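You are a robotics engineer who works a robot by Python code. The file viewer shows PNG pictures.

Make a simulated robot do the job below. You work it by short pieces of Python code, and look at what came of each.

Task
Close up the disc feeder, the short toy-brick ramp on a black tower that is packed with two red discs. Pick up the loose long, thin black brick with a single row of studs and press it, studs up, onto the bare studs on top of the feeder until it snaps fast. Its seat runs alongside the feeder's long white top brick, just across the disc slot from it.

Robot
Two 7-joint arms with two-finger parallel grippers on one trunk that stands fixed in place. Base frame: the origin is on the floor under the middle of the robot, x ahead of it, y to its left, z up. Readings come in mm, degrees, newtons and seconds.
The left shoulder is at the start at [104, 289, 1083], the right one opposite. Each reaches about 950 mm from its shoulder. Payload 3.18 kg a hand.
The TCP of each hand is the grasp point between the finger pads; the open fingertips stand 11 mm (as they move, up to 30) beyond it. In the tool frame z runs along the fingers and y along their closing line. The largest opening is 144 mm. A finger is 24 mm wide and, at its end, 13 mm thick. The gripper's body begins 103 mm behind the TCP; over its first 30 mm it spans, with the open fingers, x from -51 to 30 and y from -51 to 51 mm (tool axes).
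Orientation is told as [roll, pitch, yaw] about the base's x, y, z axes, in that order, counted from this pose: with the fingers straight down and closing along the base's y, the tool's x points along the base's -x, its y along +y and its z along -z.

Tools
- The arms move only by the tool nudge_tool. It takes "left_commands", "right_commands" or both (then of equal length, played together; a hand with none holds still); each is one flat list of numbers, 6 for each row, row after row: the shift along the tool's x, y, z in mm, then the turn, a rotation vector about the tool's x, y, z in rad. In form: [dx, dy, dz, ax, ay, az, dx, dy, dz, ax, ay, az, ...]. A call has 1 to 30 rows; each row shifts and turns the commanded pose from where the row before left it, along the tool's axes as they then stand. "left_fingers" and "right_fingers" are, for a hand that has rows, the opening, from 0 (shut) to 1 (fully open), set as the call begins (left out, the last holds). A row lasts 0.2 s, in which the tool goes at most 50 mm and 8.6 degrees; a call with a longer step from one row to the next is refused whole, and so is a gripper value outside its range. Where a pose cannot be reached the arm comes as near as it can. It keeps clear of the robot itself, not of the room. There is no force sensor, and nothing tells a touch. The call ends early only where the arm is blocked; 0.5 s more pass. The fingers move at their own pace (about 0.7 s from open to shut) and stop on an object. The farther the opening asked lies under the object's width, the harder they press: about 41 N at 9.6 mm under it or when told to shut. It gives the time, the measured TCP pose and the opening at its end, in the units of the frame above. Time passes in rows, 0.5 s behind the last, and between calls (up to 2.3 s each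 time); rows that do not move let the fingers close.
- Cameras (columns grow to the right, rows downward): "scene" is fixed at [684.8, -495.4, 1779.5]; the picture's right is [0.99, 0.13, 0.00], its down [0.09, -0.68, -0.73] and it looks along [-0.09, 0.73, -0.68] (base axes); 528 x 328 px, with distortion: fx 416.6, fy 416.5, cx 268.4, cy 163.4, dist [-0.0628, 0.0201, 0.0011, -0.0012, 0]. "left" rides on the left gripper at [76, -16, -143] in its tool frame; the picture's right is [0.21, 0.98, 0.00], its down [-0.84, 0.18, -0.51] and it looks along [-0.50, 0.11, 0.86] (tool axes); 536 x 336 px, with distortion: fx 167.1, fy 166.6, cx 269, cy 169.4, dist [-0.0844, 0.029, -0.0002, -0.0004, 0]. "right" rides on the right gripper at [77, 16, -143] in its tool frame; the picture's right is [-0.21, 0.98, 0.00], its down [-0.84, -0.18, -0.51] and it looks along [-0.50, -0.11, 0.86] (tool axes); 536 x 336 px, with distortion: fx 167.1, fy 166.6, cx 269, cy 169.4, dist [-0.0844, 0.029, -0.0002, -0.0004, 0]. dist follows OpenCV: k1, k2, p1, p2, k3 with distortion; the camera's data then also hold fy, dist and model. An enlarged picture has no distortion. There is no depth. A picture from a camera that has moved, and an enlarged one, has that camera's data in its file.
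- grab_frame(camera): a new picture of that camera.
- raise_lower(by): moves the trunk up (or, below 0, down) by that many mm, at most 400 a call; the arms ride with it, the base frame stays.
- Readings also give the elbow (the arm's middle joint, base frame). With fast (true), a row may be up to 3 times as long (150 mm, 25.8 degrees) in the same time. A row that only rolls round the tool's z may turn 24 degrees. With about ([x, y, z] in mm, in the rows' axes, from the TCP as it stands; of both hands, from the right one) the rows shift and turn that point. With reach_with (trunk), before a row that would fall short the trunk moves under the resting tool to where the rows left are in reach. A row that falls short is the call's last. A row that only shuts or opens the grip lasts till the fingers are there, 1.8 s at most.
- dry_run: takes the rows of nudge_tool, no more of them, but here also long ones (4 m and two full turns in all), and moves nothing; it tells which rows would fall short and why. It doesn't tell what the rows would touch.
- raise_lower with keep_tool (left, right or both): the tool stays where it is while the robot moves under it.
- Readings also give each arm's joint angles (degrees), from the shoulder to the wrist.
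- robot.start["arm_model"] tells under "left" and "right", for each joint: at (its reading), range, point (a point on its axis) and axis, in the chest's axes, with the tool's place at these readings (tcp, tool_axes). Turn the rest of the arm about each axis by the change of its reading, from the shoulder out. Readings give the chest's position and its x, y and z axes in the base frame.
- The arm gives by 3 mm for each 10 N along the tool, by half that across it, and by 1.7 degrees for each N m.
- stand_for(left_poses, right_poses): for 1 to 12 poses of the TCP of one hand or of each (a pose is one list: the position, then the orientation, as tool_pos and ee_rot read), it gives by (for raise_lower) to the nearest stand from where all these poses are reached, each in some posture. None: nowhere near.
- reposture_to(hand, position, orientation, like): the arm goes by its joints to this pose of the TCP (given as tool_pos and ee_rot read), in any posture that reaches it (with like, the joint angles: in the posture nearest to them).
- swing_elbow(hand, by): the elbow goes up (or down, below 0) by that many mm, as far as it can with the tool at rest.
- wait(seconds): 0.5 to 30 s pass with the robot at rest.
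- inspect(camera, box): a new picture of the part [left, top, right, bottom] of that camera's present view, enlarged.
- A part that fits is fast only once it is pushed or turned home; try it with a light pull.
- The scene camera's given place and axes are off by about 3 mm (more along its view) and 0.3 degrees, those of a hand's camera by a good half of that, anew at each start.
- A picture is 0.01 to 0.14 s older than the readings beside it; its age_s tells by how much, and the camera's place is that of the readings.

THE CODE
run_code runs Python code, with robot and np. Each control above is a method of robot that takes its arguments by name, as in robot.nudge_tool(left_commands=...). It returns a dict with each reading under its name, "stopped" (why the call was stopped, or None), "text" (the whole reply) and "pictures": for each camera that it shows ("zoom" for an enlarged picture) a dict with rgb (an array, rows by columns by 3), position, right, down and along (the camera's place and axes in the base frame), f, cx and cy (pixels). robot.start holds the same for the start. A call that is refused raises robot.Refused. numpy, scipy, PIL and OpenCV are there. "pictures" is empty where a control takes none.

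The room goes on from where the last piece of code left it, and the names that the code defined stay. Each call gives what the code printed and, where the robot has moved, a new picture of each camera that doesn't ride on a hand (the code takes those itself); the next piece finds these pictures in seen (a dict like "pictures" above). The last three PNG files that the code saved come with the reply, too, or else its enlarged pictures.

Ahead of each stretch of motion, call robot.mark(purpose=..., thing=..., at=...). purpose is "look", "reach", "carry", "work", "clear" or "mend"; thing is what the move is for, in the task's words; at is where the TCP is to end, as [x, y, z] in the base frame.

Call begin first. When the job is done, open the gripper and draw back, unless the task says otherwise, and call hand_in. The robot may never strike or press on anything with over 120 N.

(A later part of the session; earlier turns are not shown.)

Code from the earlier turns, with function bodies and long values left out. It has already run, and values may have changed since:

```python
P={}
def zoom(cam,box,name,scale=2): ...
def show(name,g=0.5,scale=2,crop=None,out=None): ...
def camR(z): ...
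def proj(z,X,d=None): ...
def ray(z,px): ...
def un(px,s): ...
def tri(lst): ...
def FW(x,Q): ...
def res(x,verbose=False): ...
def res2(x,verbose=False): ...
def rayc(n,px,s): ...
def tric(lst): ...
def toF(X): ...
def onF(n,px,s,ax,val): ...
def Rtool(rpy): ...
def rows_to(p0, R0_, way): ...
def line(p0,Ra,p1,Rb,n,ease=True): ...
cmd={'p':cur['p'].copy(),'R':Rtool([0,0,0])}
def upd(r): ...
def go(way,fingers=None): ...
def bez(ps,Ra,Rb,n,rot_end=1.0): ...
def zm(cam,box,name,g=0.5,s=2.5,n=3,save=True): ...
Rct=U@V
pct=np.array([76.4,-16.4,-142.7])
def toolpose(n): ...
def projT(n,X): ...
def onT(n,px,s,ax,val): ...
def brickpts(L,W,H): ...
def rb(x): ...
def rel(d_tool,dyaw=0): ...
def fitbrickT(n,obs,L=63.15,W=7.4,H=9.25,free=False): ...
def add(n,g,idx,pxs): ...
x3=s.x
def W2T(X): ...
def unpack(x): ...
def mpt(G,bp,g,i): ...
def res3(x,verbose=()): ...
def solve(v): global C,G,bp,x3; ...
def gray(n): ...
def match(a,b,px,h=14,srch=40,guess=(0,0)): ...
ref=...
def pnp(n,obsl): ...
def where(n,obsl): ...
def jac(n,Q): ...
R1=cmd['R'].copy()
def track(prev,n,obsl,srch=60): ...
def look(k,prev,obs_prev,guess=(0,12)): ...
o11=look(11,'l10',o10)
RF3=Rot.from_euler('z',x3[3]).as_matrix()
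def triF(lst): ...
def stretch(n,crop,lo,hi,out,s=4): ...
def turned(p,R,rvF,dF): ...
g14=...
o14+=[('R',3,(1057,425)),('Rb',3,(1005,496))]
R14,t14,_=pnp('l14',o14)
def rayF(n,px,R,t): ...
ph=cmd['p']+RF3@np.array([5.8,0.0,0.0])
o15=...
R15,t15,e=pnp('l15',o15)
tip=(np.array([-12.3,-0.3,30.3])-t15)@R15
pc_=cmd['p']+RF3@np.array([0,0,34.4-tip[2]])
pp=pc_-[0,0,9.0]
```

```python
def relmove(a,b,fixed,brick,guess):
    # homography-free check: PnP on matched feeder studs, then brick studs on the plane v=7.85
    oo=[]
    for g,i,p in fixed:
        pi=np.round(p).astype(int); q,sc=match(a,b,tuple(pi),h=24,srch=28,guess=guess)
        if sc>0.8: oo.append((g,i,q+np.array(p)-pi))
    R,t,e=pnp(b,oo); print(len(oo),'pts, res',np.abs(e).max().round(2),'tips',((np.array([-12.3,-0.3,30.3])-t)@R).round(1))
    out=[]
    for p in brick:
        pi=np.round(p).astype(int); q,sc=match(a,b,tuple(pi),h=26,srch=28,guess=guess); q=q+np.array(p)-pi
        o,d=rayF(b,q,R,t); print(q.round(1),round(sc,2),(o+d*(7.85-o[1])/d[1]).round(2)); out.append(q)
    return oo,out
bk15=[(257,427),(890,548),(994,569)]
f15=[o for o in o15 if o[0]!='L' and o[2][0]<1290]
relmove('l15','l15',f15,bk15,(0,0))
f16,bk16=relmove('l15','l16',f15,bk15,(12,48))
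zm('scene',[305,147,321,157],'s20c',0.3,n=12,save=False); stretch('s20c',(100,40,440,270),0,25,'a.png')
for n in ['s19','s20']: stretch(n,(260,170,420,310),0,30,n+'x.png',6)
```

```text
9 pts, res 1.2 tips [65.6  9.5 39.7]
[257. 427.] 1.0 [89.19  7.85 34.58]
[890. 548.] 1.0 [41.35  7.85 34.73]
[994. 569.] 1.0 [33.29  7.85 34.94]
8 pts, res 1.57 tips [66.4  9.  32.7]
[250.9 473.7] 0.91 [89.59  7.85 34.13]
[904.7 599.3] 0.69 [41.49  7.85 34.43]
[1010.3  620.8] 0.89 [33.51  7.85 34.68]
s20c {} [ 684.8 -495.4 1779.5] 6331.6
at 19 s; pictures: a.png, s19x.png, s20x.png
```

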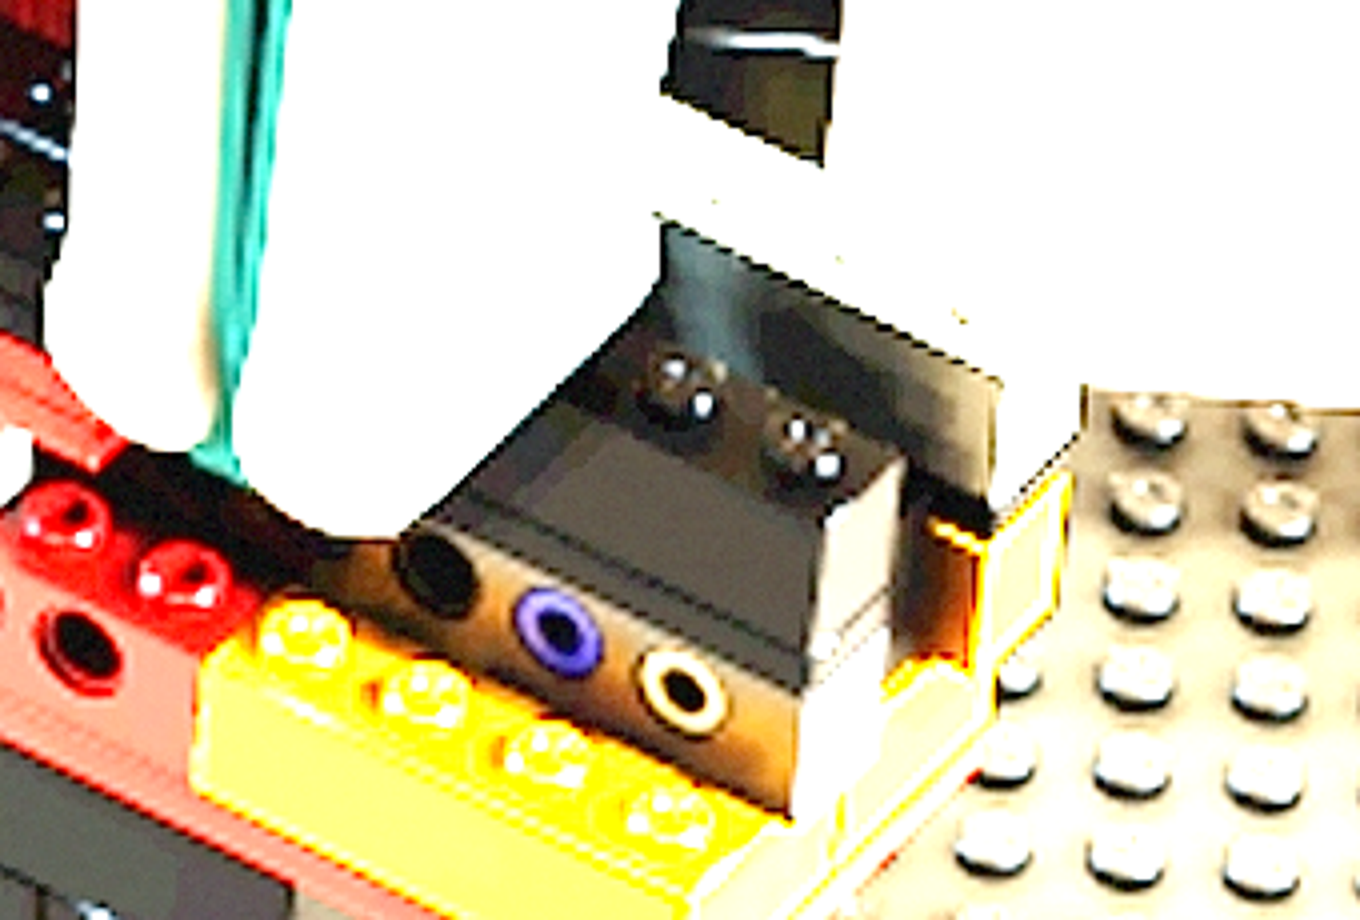

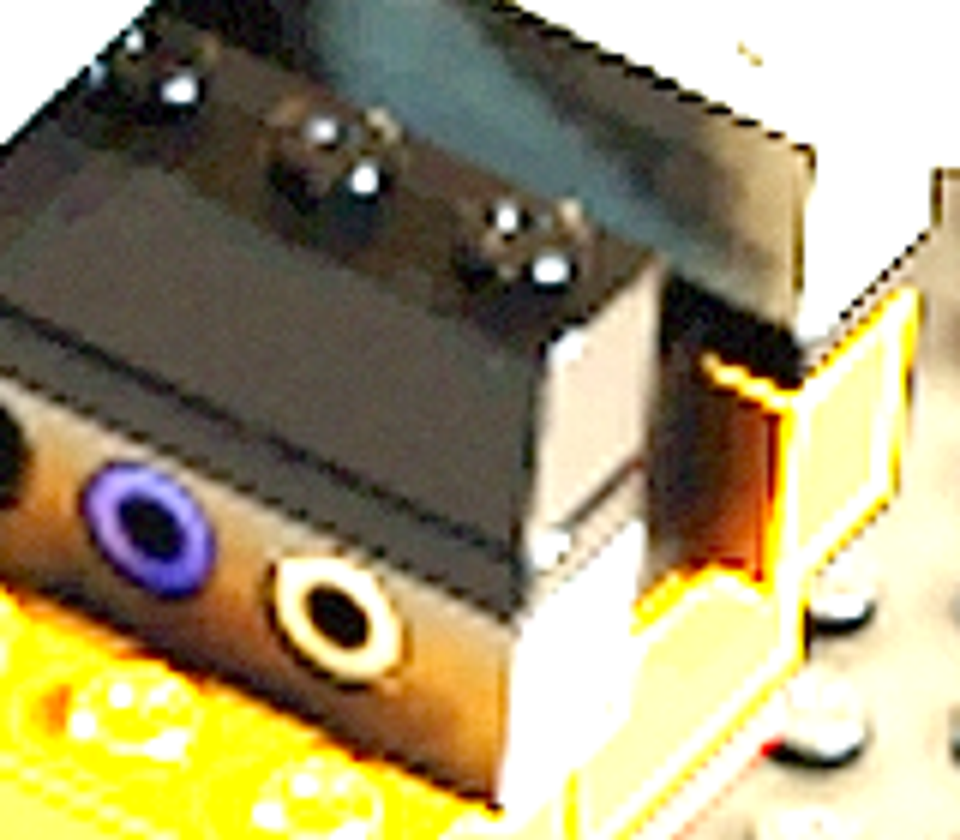

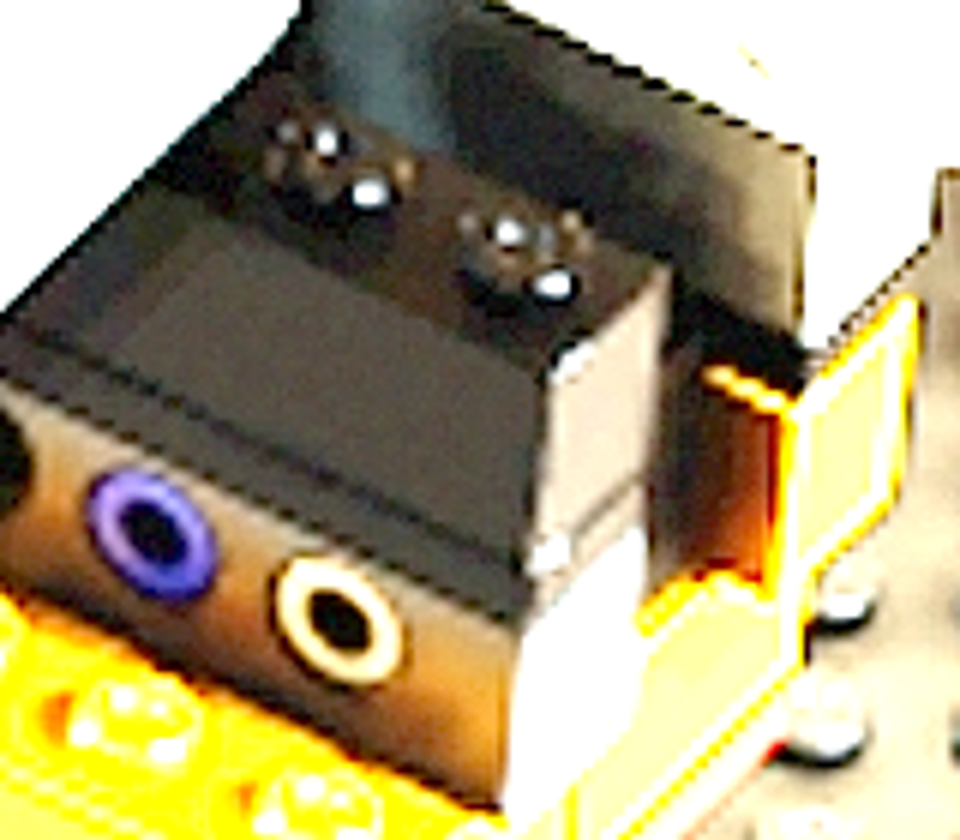

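```python
pp2=cmd['p']+RF3@np.array([-0.5,0.3,-6.5])
robot.mark(purpose='work',thing='long thin black brick',at=[691.4,546.5,892.5])
r=go(line(cmd['p'],cmd['R'],pp2,R1,3,ease=False)+[(pp2,R1)])
zm('left',[232,128,314,179],'l17',0.42,n=6)
zm('scene',[294,138,326,158],'s21',0.42,n=6)
zm('right',[505,130,536,165],'r17',0.42,n=6,save=False)
f17,bk17=relmove('l16','l17',f16,bk16,(0,0))
stretch('s21',(260,170,420,310),0,30,'s21x.png',6)
```

```text
20.2 [691.5, 546.4, 892.7] [-0.4, -0.7, 59.8] 0.1 None [-48.8, 132.3, 51.6, 58.9, 144.3, -98.8, 94.2] [87.1, -2.1, 1082.4]
cmd [691.9 547.4 878.5]
l17 {} [ 665.4  470.2 1034.3] 1071.8
s21 {} [ 684.8 -495.4 1779.5] 6331.6
r17 {} [ 417.5   25.6 1202. ] 1504.1
8 pts, res 1.86 tips [66.5  9.1 32.4]
[250.9 473.5] 0.97 [89.69  7.85 34.15]
[905.3 601.6] 0.9 [41.61  7.85 34.59]
[1010.6  623.6] 0.91 [33.66  7.85 34.88]
at 20 s; pictures: scene, l17g.png, s21g.png, s21x.png
```

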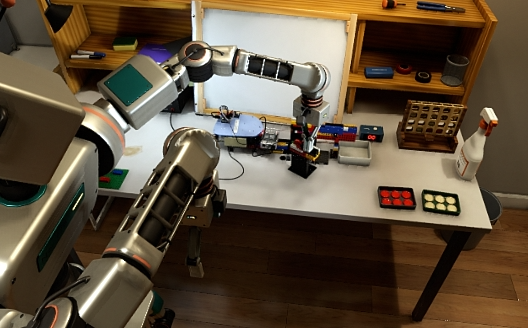

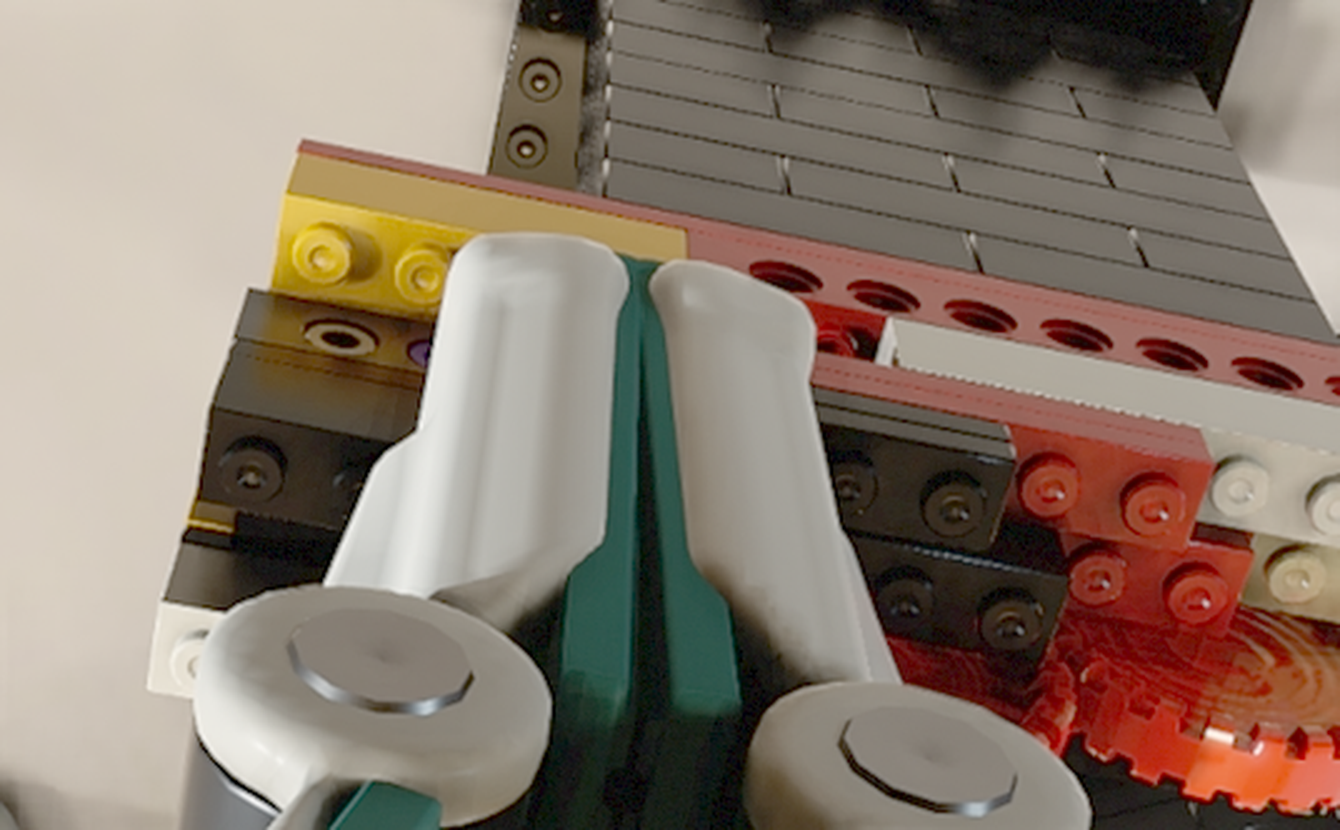

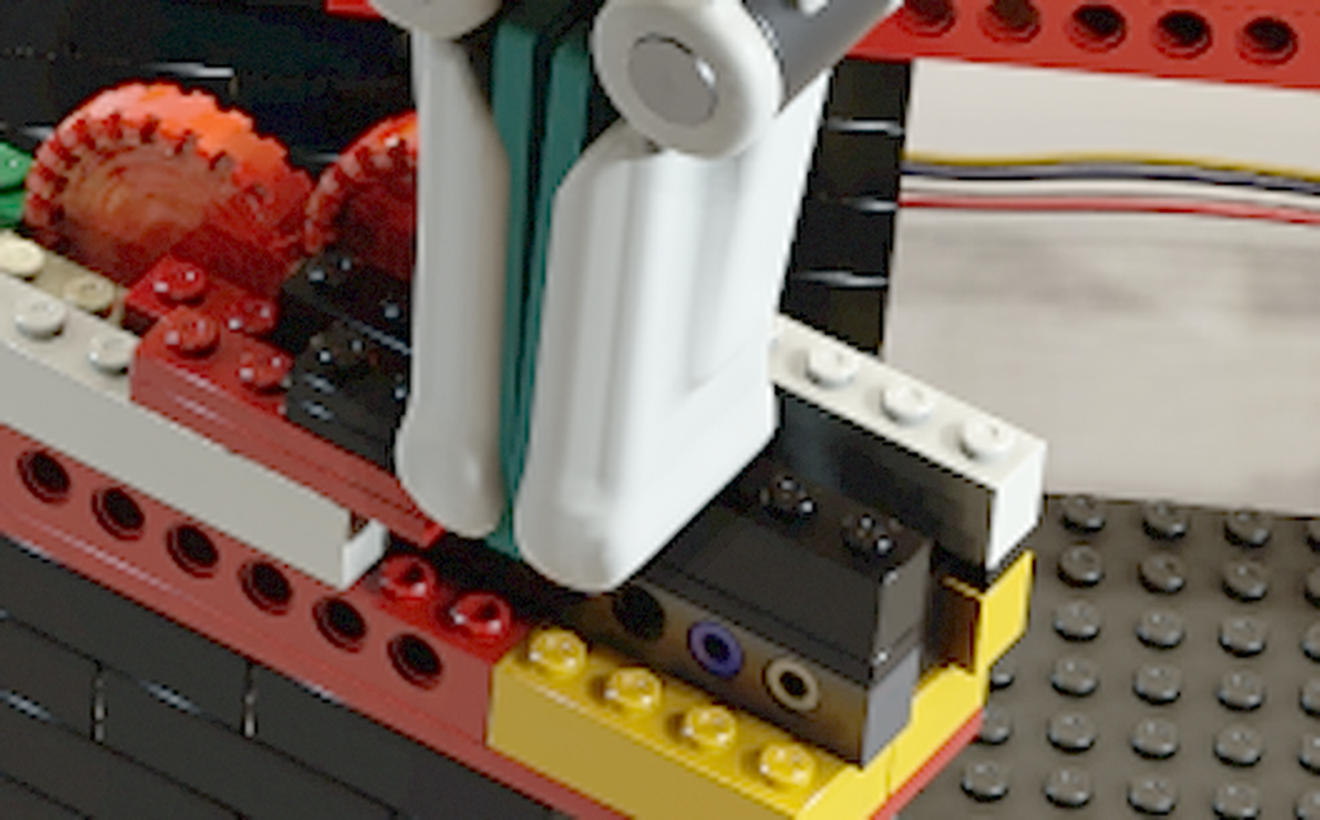

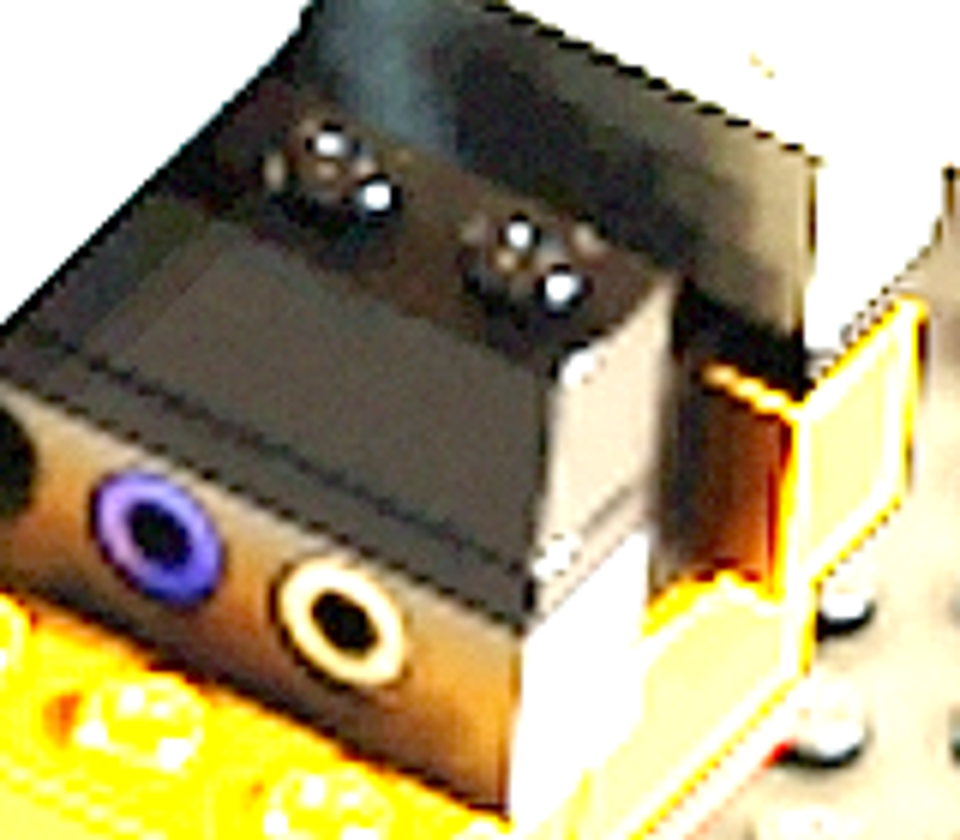

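```python
robot.mark(purpose='clear',thing='long thin black brick',at=[float(a) for a in ph])
r=go(line(cmd['p'],cmd['R'],pp,R1,2,ease=False)+line(pp,R1,ph,R1,4,ease=False))
zm('left',[232,128,314,179],'l18',0.42,n=6)
zm('scene',[294,138,326,158],'s22',0.42,n=6)
zm('right',[505,130,536,165],'r18',0.42,n=6,save=False)
f18,bk18=relmove('l15','l18',f15,bk15,(0,0))
stretch('s22',(260,170,420,310),0,30,'s22x.png',6)
```

```text
21.9 [692.1, 547.2, 900.1] [-0.2, -0.3, 59.7] 0.1 None [-49.7, 132.1, 54.1, 58.0, 144.4, -101.7, 95.2] [87.9, -0.1, 1085.1]
cmd [692.2 546.9 899.2]
l18 {} [ 665.3  472.9 1042.3] 1071.8
s22 {} [ 684.8 -495.4 1779.5] 6331.6
r18 {} [ 418.    27.4 1202.9] 1504.1
9 pts, res 1.27 tips [65.9 10.2 39.9]
[259.2 414.9] 0.95 [89.45  7.85 34.15]
[893.3 537.8] 0.89 [41.46  7.85 34.32]
[997.3 558.8] 0.88 [33.38  7.85 34.48]
at 22 s; pictures: scene, l18g.png, s22g.png, s22x.png
```

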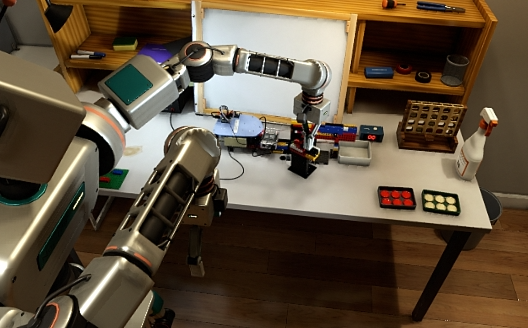

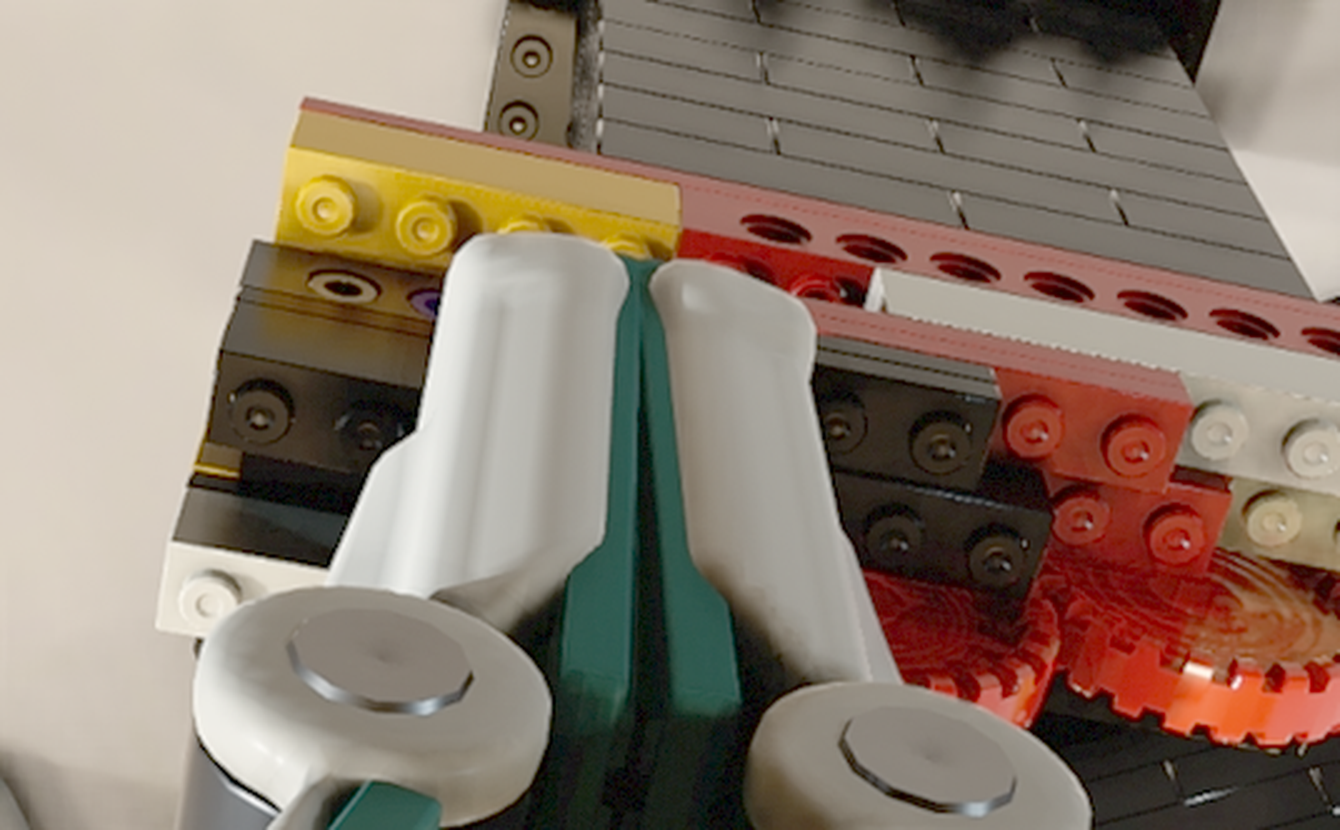

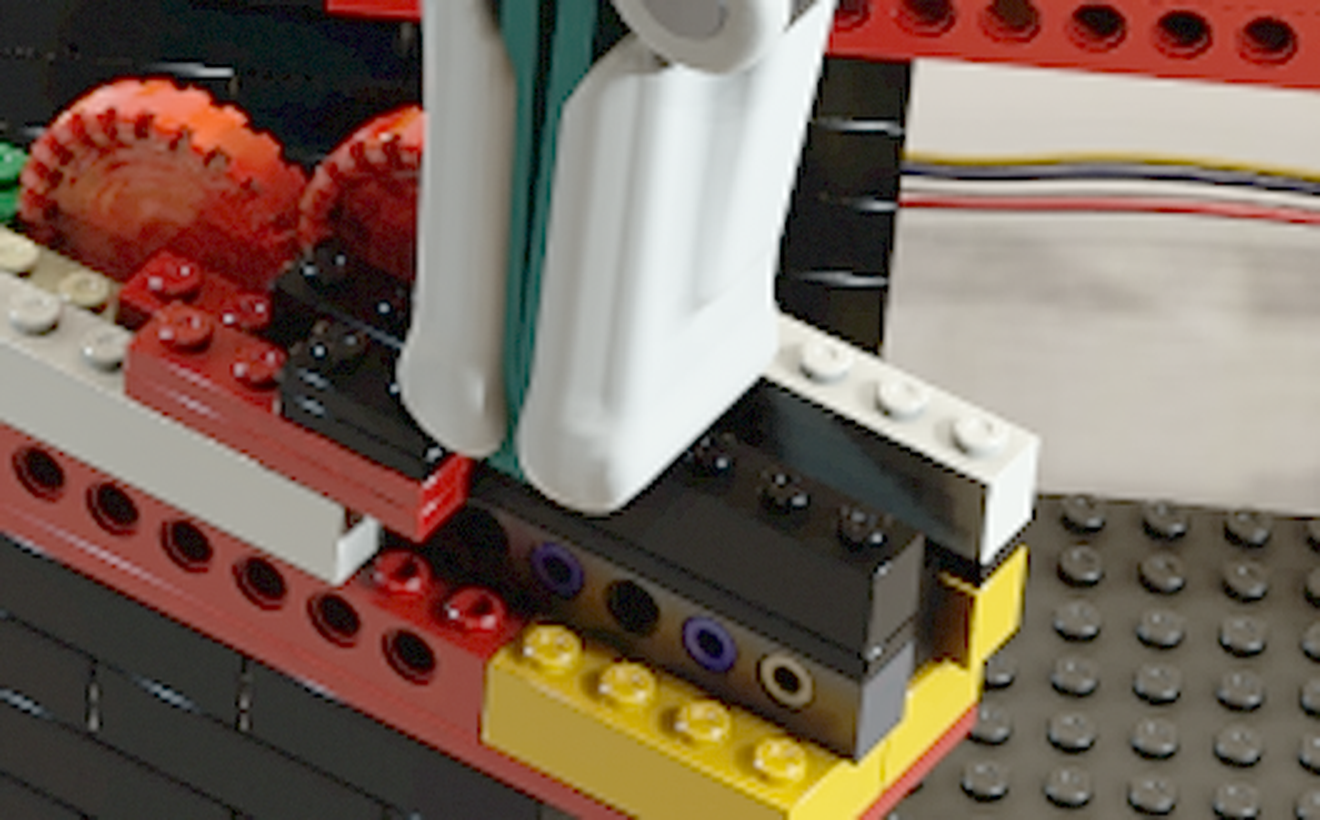

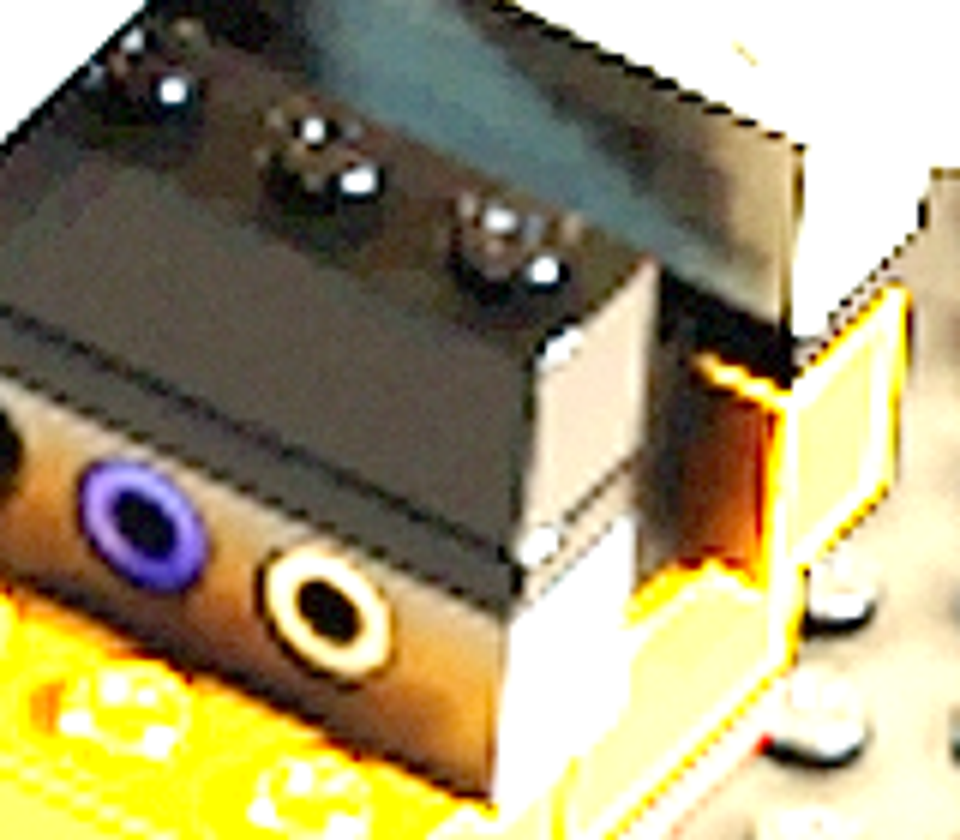

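```python
pa=cmd['p']+RF3@np.array([-4.5,0,0]); pg=pa-[0,0,11.3]
robot.mark(purpose='reach',thing='long thin black brick',at=[float(a) for a in pg])
r=go(line(cmd['p'],cmd['R'],pa,R1,3)+line(pa,R1,pg,R1,3),71/144)
zm('left',[232,128,314,179],'l19',0.42,n=6)
zm('scene',[294,138,326,158],'s23',0.42,n=6)
o19=[]
for g,i,p in o11:
    p=np.array(p,float); pi=np.round(p).astype(int); q,sc=match('l11','l19',tuple(pi),h=30,srch=30)
    if sc>0.8:o19.append((g,i,q+p-pi))
print(len(o19)); where('l19',o19)
```

```text
23.6 [689.4, 547.4, 888.4] [-0.3, -0.3, 59.7] 70.8 None [-50.1, 131.3, 53.7, 59.5, 143.3, -99.9, 94.9] [87.9, -0.1, 1085.2]
cmd [688.3 549.2 887.9]
l19 {} [ 663.7  474.2 1033. ] 1071.8
s23 {} [ 684.8 -495.4 1779.5] 6331.6
10
max res 0.97 tilt [0.01 0.49 0.  ]
stud4 [34.7   7.37 35.8 ] stud11 [90.7   7.7  35.41]
at 24 s; pictures: scene, l19g.png, s23g.png
```

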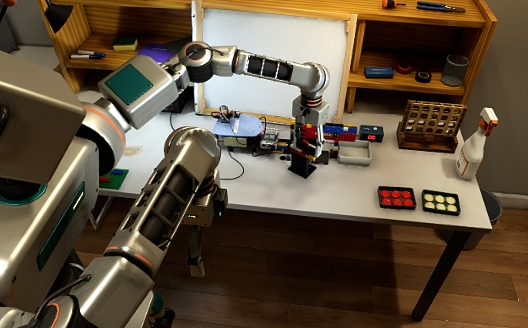

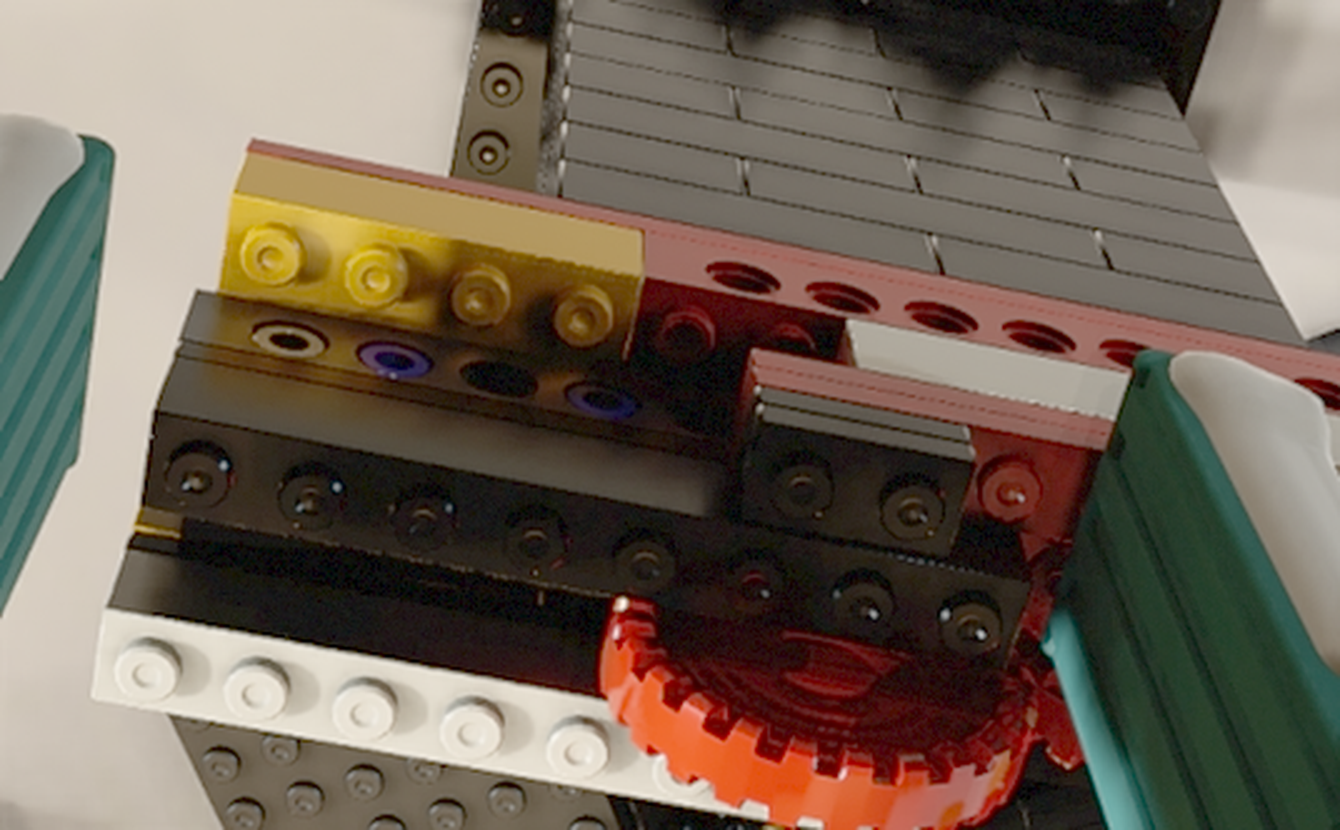

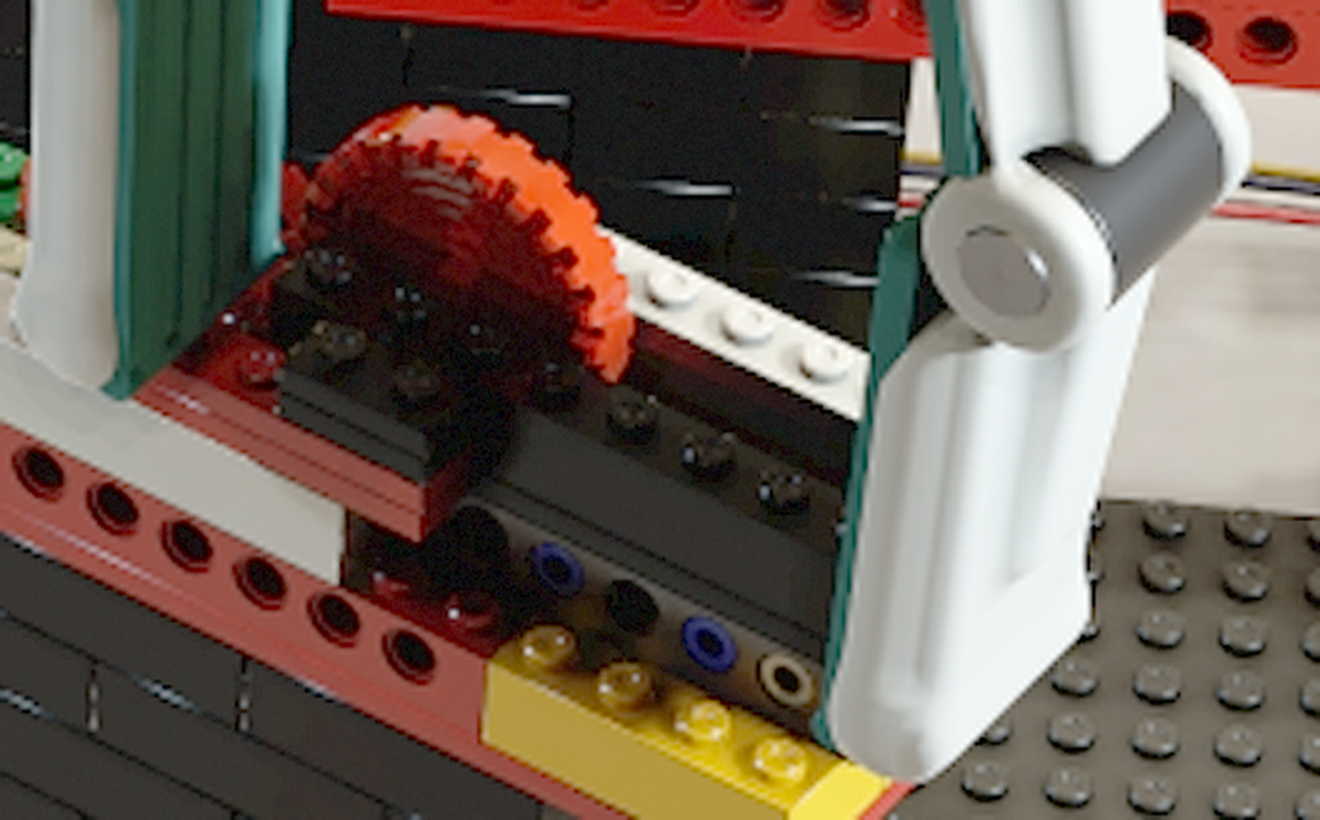

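```python
pg=cmd['p']+RF3@np.array([-1.2,0.2,-0.5])
robot.mark(purpose='reach',thing='long thin black brick',at=[float(a) for a in pg])
r=go([(pg,R1)])
r=go([(pg,R1)],48/144)
zm('left',[232,128,314,179],'l20',0.42,n=4,save=False)
zm('scene',[294,138,326,158],'s24',0.42,n=4,save=False)
zm('scene',[284,160,324,185],'s24b',0.42,n=2,save=False)
robot.mark(purpose='work',thing='long thin black brick',at=[float(a) for a in pg+[0,0,2.2]])
r=go(line(pg,R1,pg+[0,0,2.2],R1,2,ease=False))
zm('left',[232,128,314,179],'l21',0.42,n=6)
zm('scene',[294,138,326,158],'s25',0.42,n=6)
zm('scene',[284,160,324,185],'s25b',0.42,n=2)
for nm,p in {'finger':(110,390),'yellow':(630,690),'holes':(260,580),'white':(700,305),'wall':(1180,35)}.items():
    q,sc=match('s24','s25',p,h=30,srch=30); print('scene',nm,(q-p).round(1),round(sc,2))
for nm,p in {'Y11':(250,254),'L10':(236,690),'B11':(177,482),'B4':(958,628)}.items():
    q,sc=match('l20','l21',p,h=30,srch=25); print('hand',nm,(q-p).round(1),round(sc,2))
```

```text
23.8 [689.3, 547.6, 888.5] [-0.3, -0.3, 59.7] 70.8 None [-50.1, 131.3, 53.7, 59.4, 143.3, -99.9, 94.8] [87.8, -0.1, 1085.2]
cmd [687.4 550.  887.4]
24.4 [686.8, 549.7, 889.2] [-0.3, -0.3, 59.7] 63.7 None [-50.0, 131.1, 53.6, 59.8, 143.2, -99.8, 94.9] [87.9, -0.1, 1085.2]
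cmd [687.4 550.  887.4]
l20 {} [ 663.   474.  1030.7] 1071.8
s24 {} [ 684.8 -495.4 1779.5] 6331.6
s24b {} [ 684.8 -495.4 1779.5] 5473.0
25.4 [686.5, 548.9, 890.5] [-0.3, -0.3, 59.7] 63.7 None [-49.8, 131.0, 53.6, 59.8, 143.3, -99.9, 94.9] [87.9, 0.0, 1085.2]
cmd [687.4 550.  889.6]
l21 {} [ 662.8  473.3 1031.7] 1071.8
s25 {} [ 684.8 -495.4 1779.5] 6331.6
s25b {} [ 684.8 -495.4 1779.5] 5473.0
scene finger [  1.2 -10.2] 0.99
scene yellow [  1.2 -10.4] 0.97
scene holes [  0.8 -10.6] 0.99
scene white [  1.2 -11. ] 0.99
scene wall [ 6.2 -2.8] 0.86
hand Y11 [-0.1 -0. ] 1.0
hand L10 [0.  0.1] 1.0
hand B11 [0. 0.] 0.99
hand B4 [-0. -0.] 0.97
at 25 s; pictures: scene, l21g.png, s25g.png, s25bg.png
```

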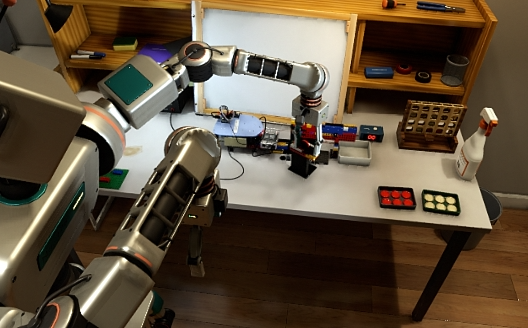

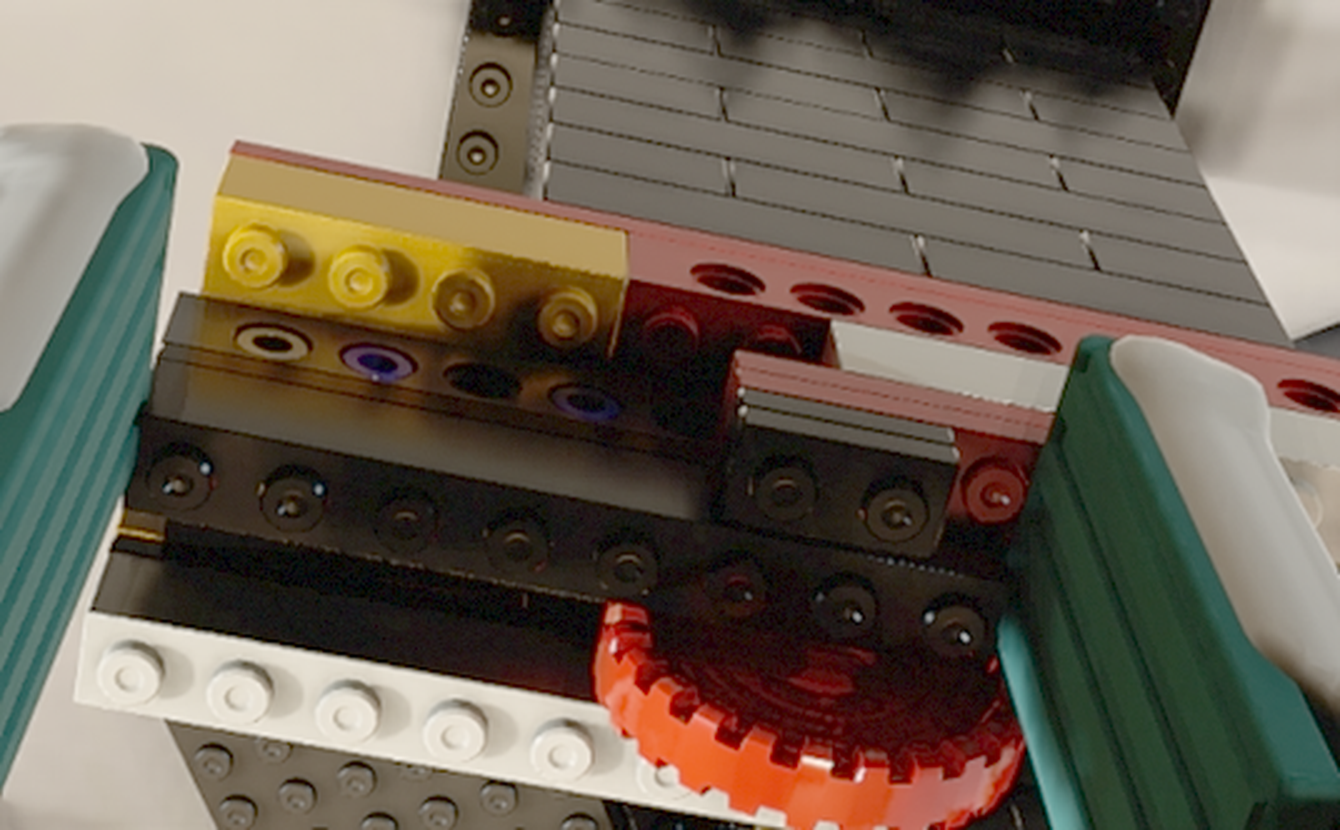

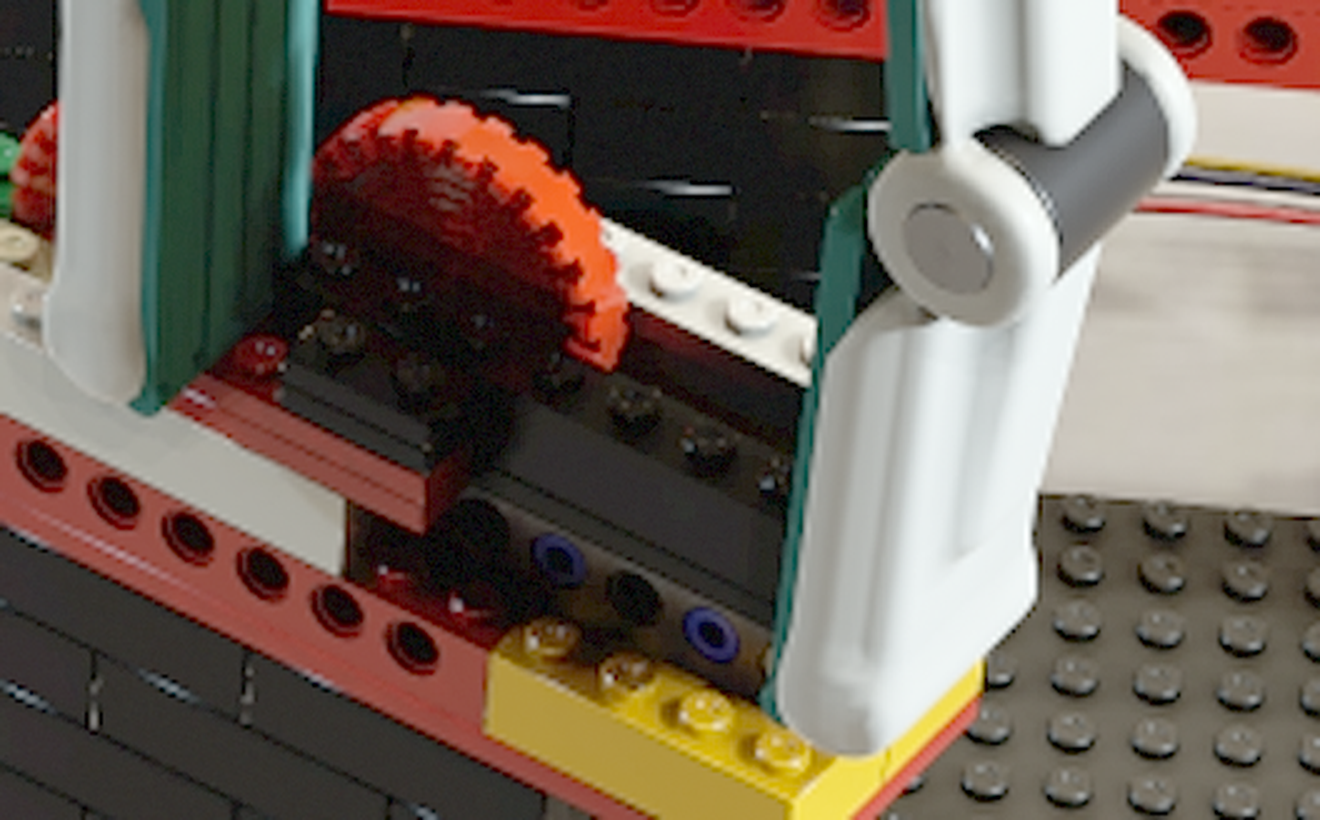

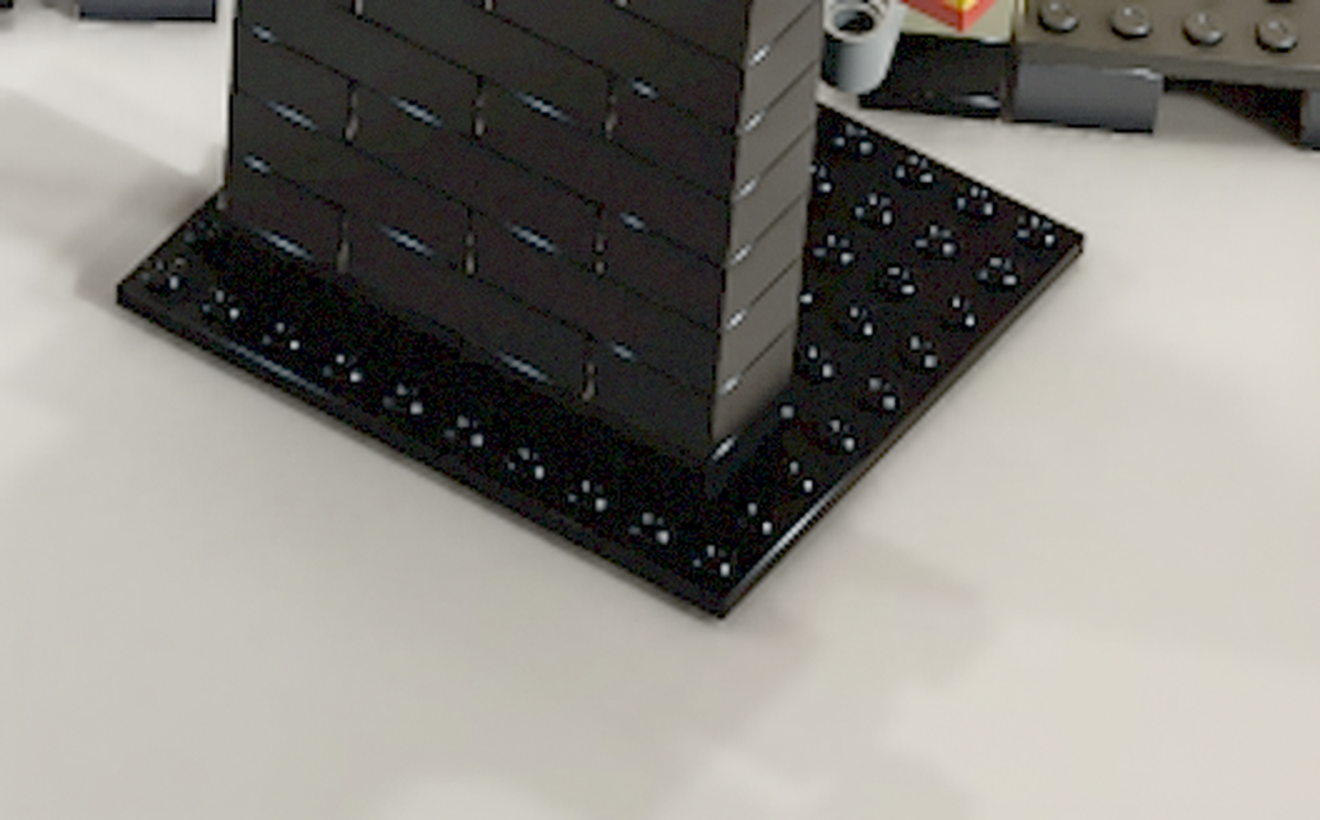

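```python
for p in [(720,590),(140,290),(1050,240)]:
    q,sc=match('s24b','s25b',p,h=30,srch=25); print('base',(q-p).round(1),round(sc,2))
robot.mark(purpose='clear',thing='long thin black brick',at=[float(a) for a in pg])
r=go(line(cmd['p'],R1,pg,R1,2,ease=False))
pe=pg+RF3@np.array([0,-45,105.])
robot.mark(purpose='clear',thing='long thin black brick',at=[float(a) for a in pe])
r=go([(pg,R1)]+bez([pg,pg+RF3@np.array([0,-2,60.]),pe],R1,R1,6),80/144)
zm('scene',[285,137,325,162],'s26',0.45,n=6)
z=robot.grab_frame(camera='left')['pictures']['left']; 
c=proj({**z},FW(x3,[50,10,28]))[0]; print(c)
zm('left',[int(c[0])-42,int(c[1])-28,int(c[0])+42,int(c[1])+24],'l22',0.42,n=6)
zm('right',[500,122,536,165],'r22',0.42,n=6)
```

```text
base [ 1.3 -6.8] 0.92
base [ 1.  -5.8] 0.97
base [ 1.7 -7.2] 0.97
26.5 [687.7, 548.7, 888.7] [-0.3, -0.4, 59.7] 63.7 None [-50.0, 131.1, 53.6, 59.7, 143.2, -99.7, 94.8] [87.6, -0.2, 1085.3]
cmd [687.4 550.  887.4]
29.5 [663.6, 508.8, 993.8] [-0.1, -0.3, 59.7] 79.3 None [-39.4, 131.8, 53.4, 65.9, 150.7, -112.0, 106.8] [84.7, -0.3, 1088.4]
cmd [664.7 511.1 992.4]
s26 {} [ 684.8 -495.4 1779.5] 5473.0
[269.00545755 156.81753708]
l22 {} [ 638.9  434.9 1135.1] 1051.4
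r22 {} [ 418.5   28.2 1201.3] 1221.2
at 30 s; pictures: scene, s26g.png, l22g.png, r22g.png
```

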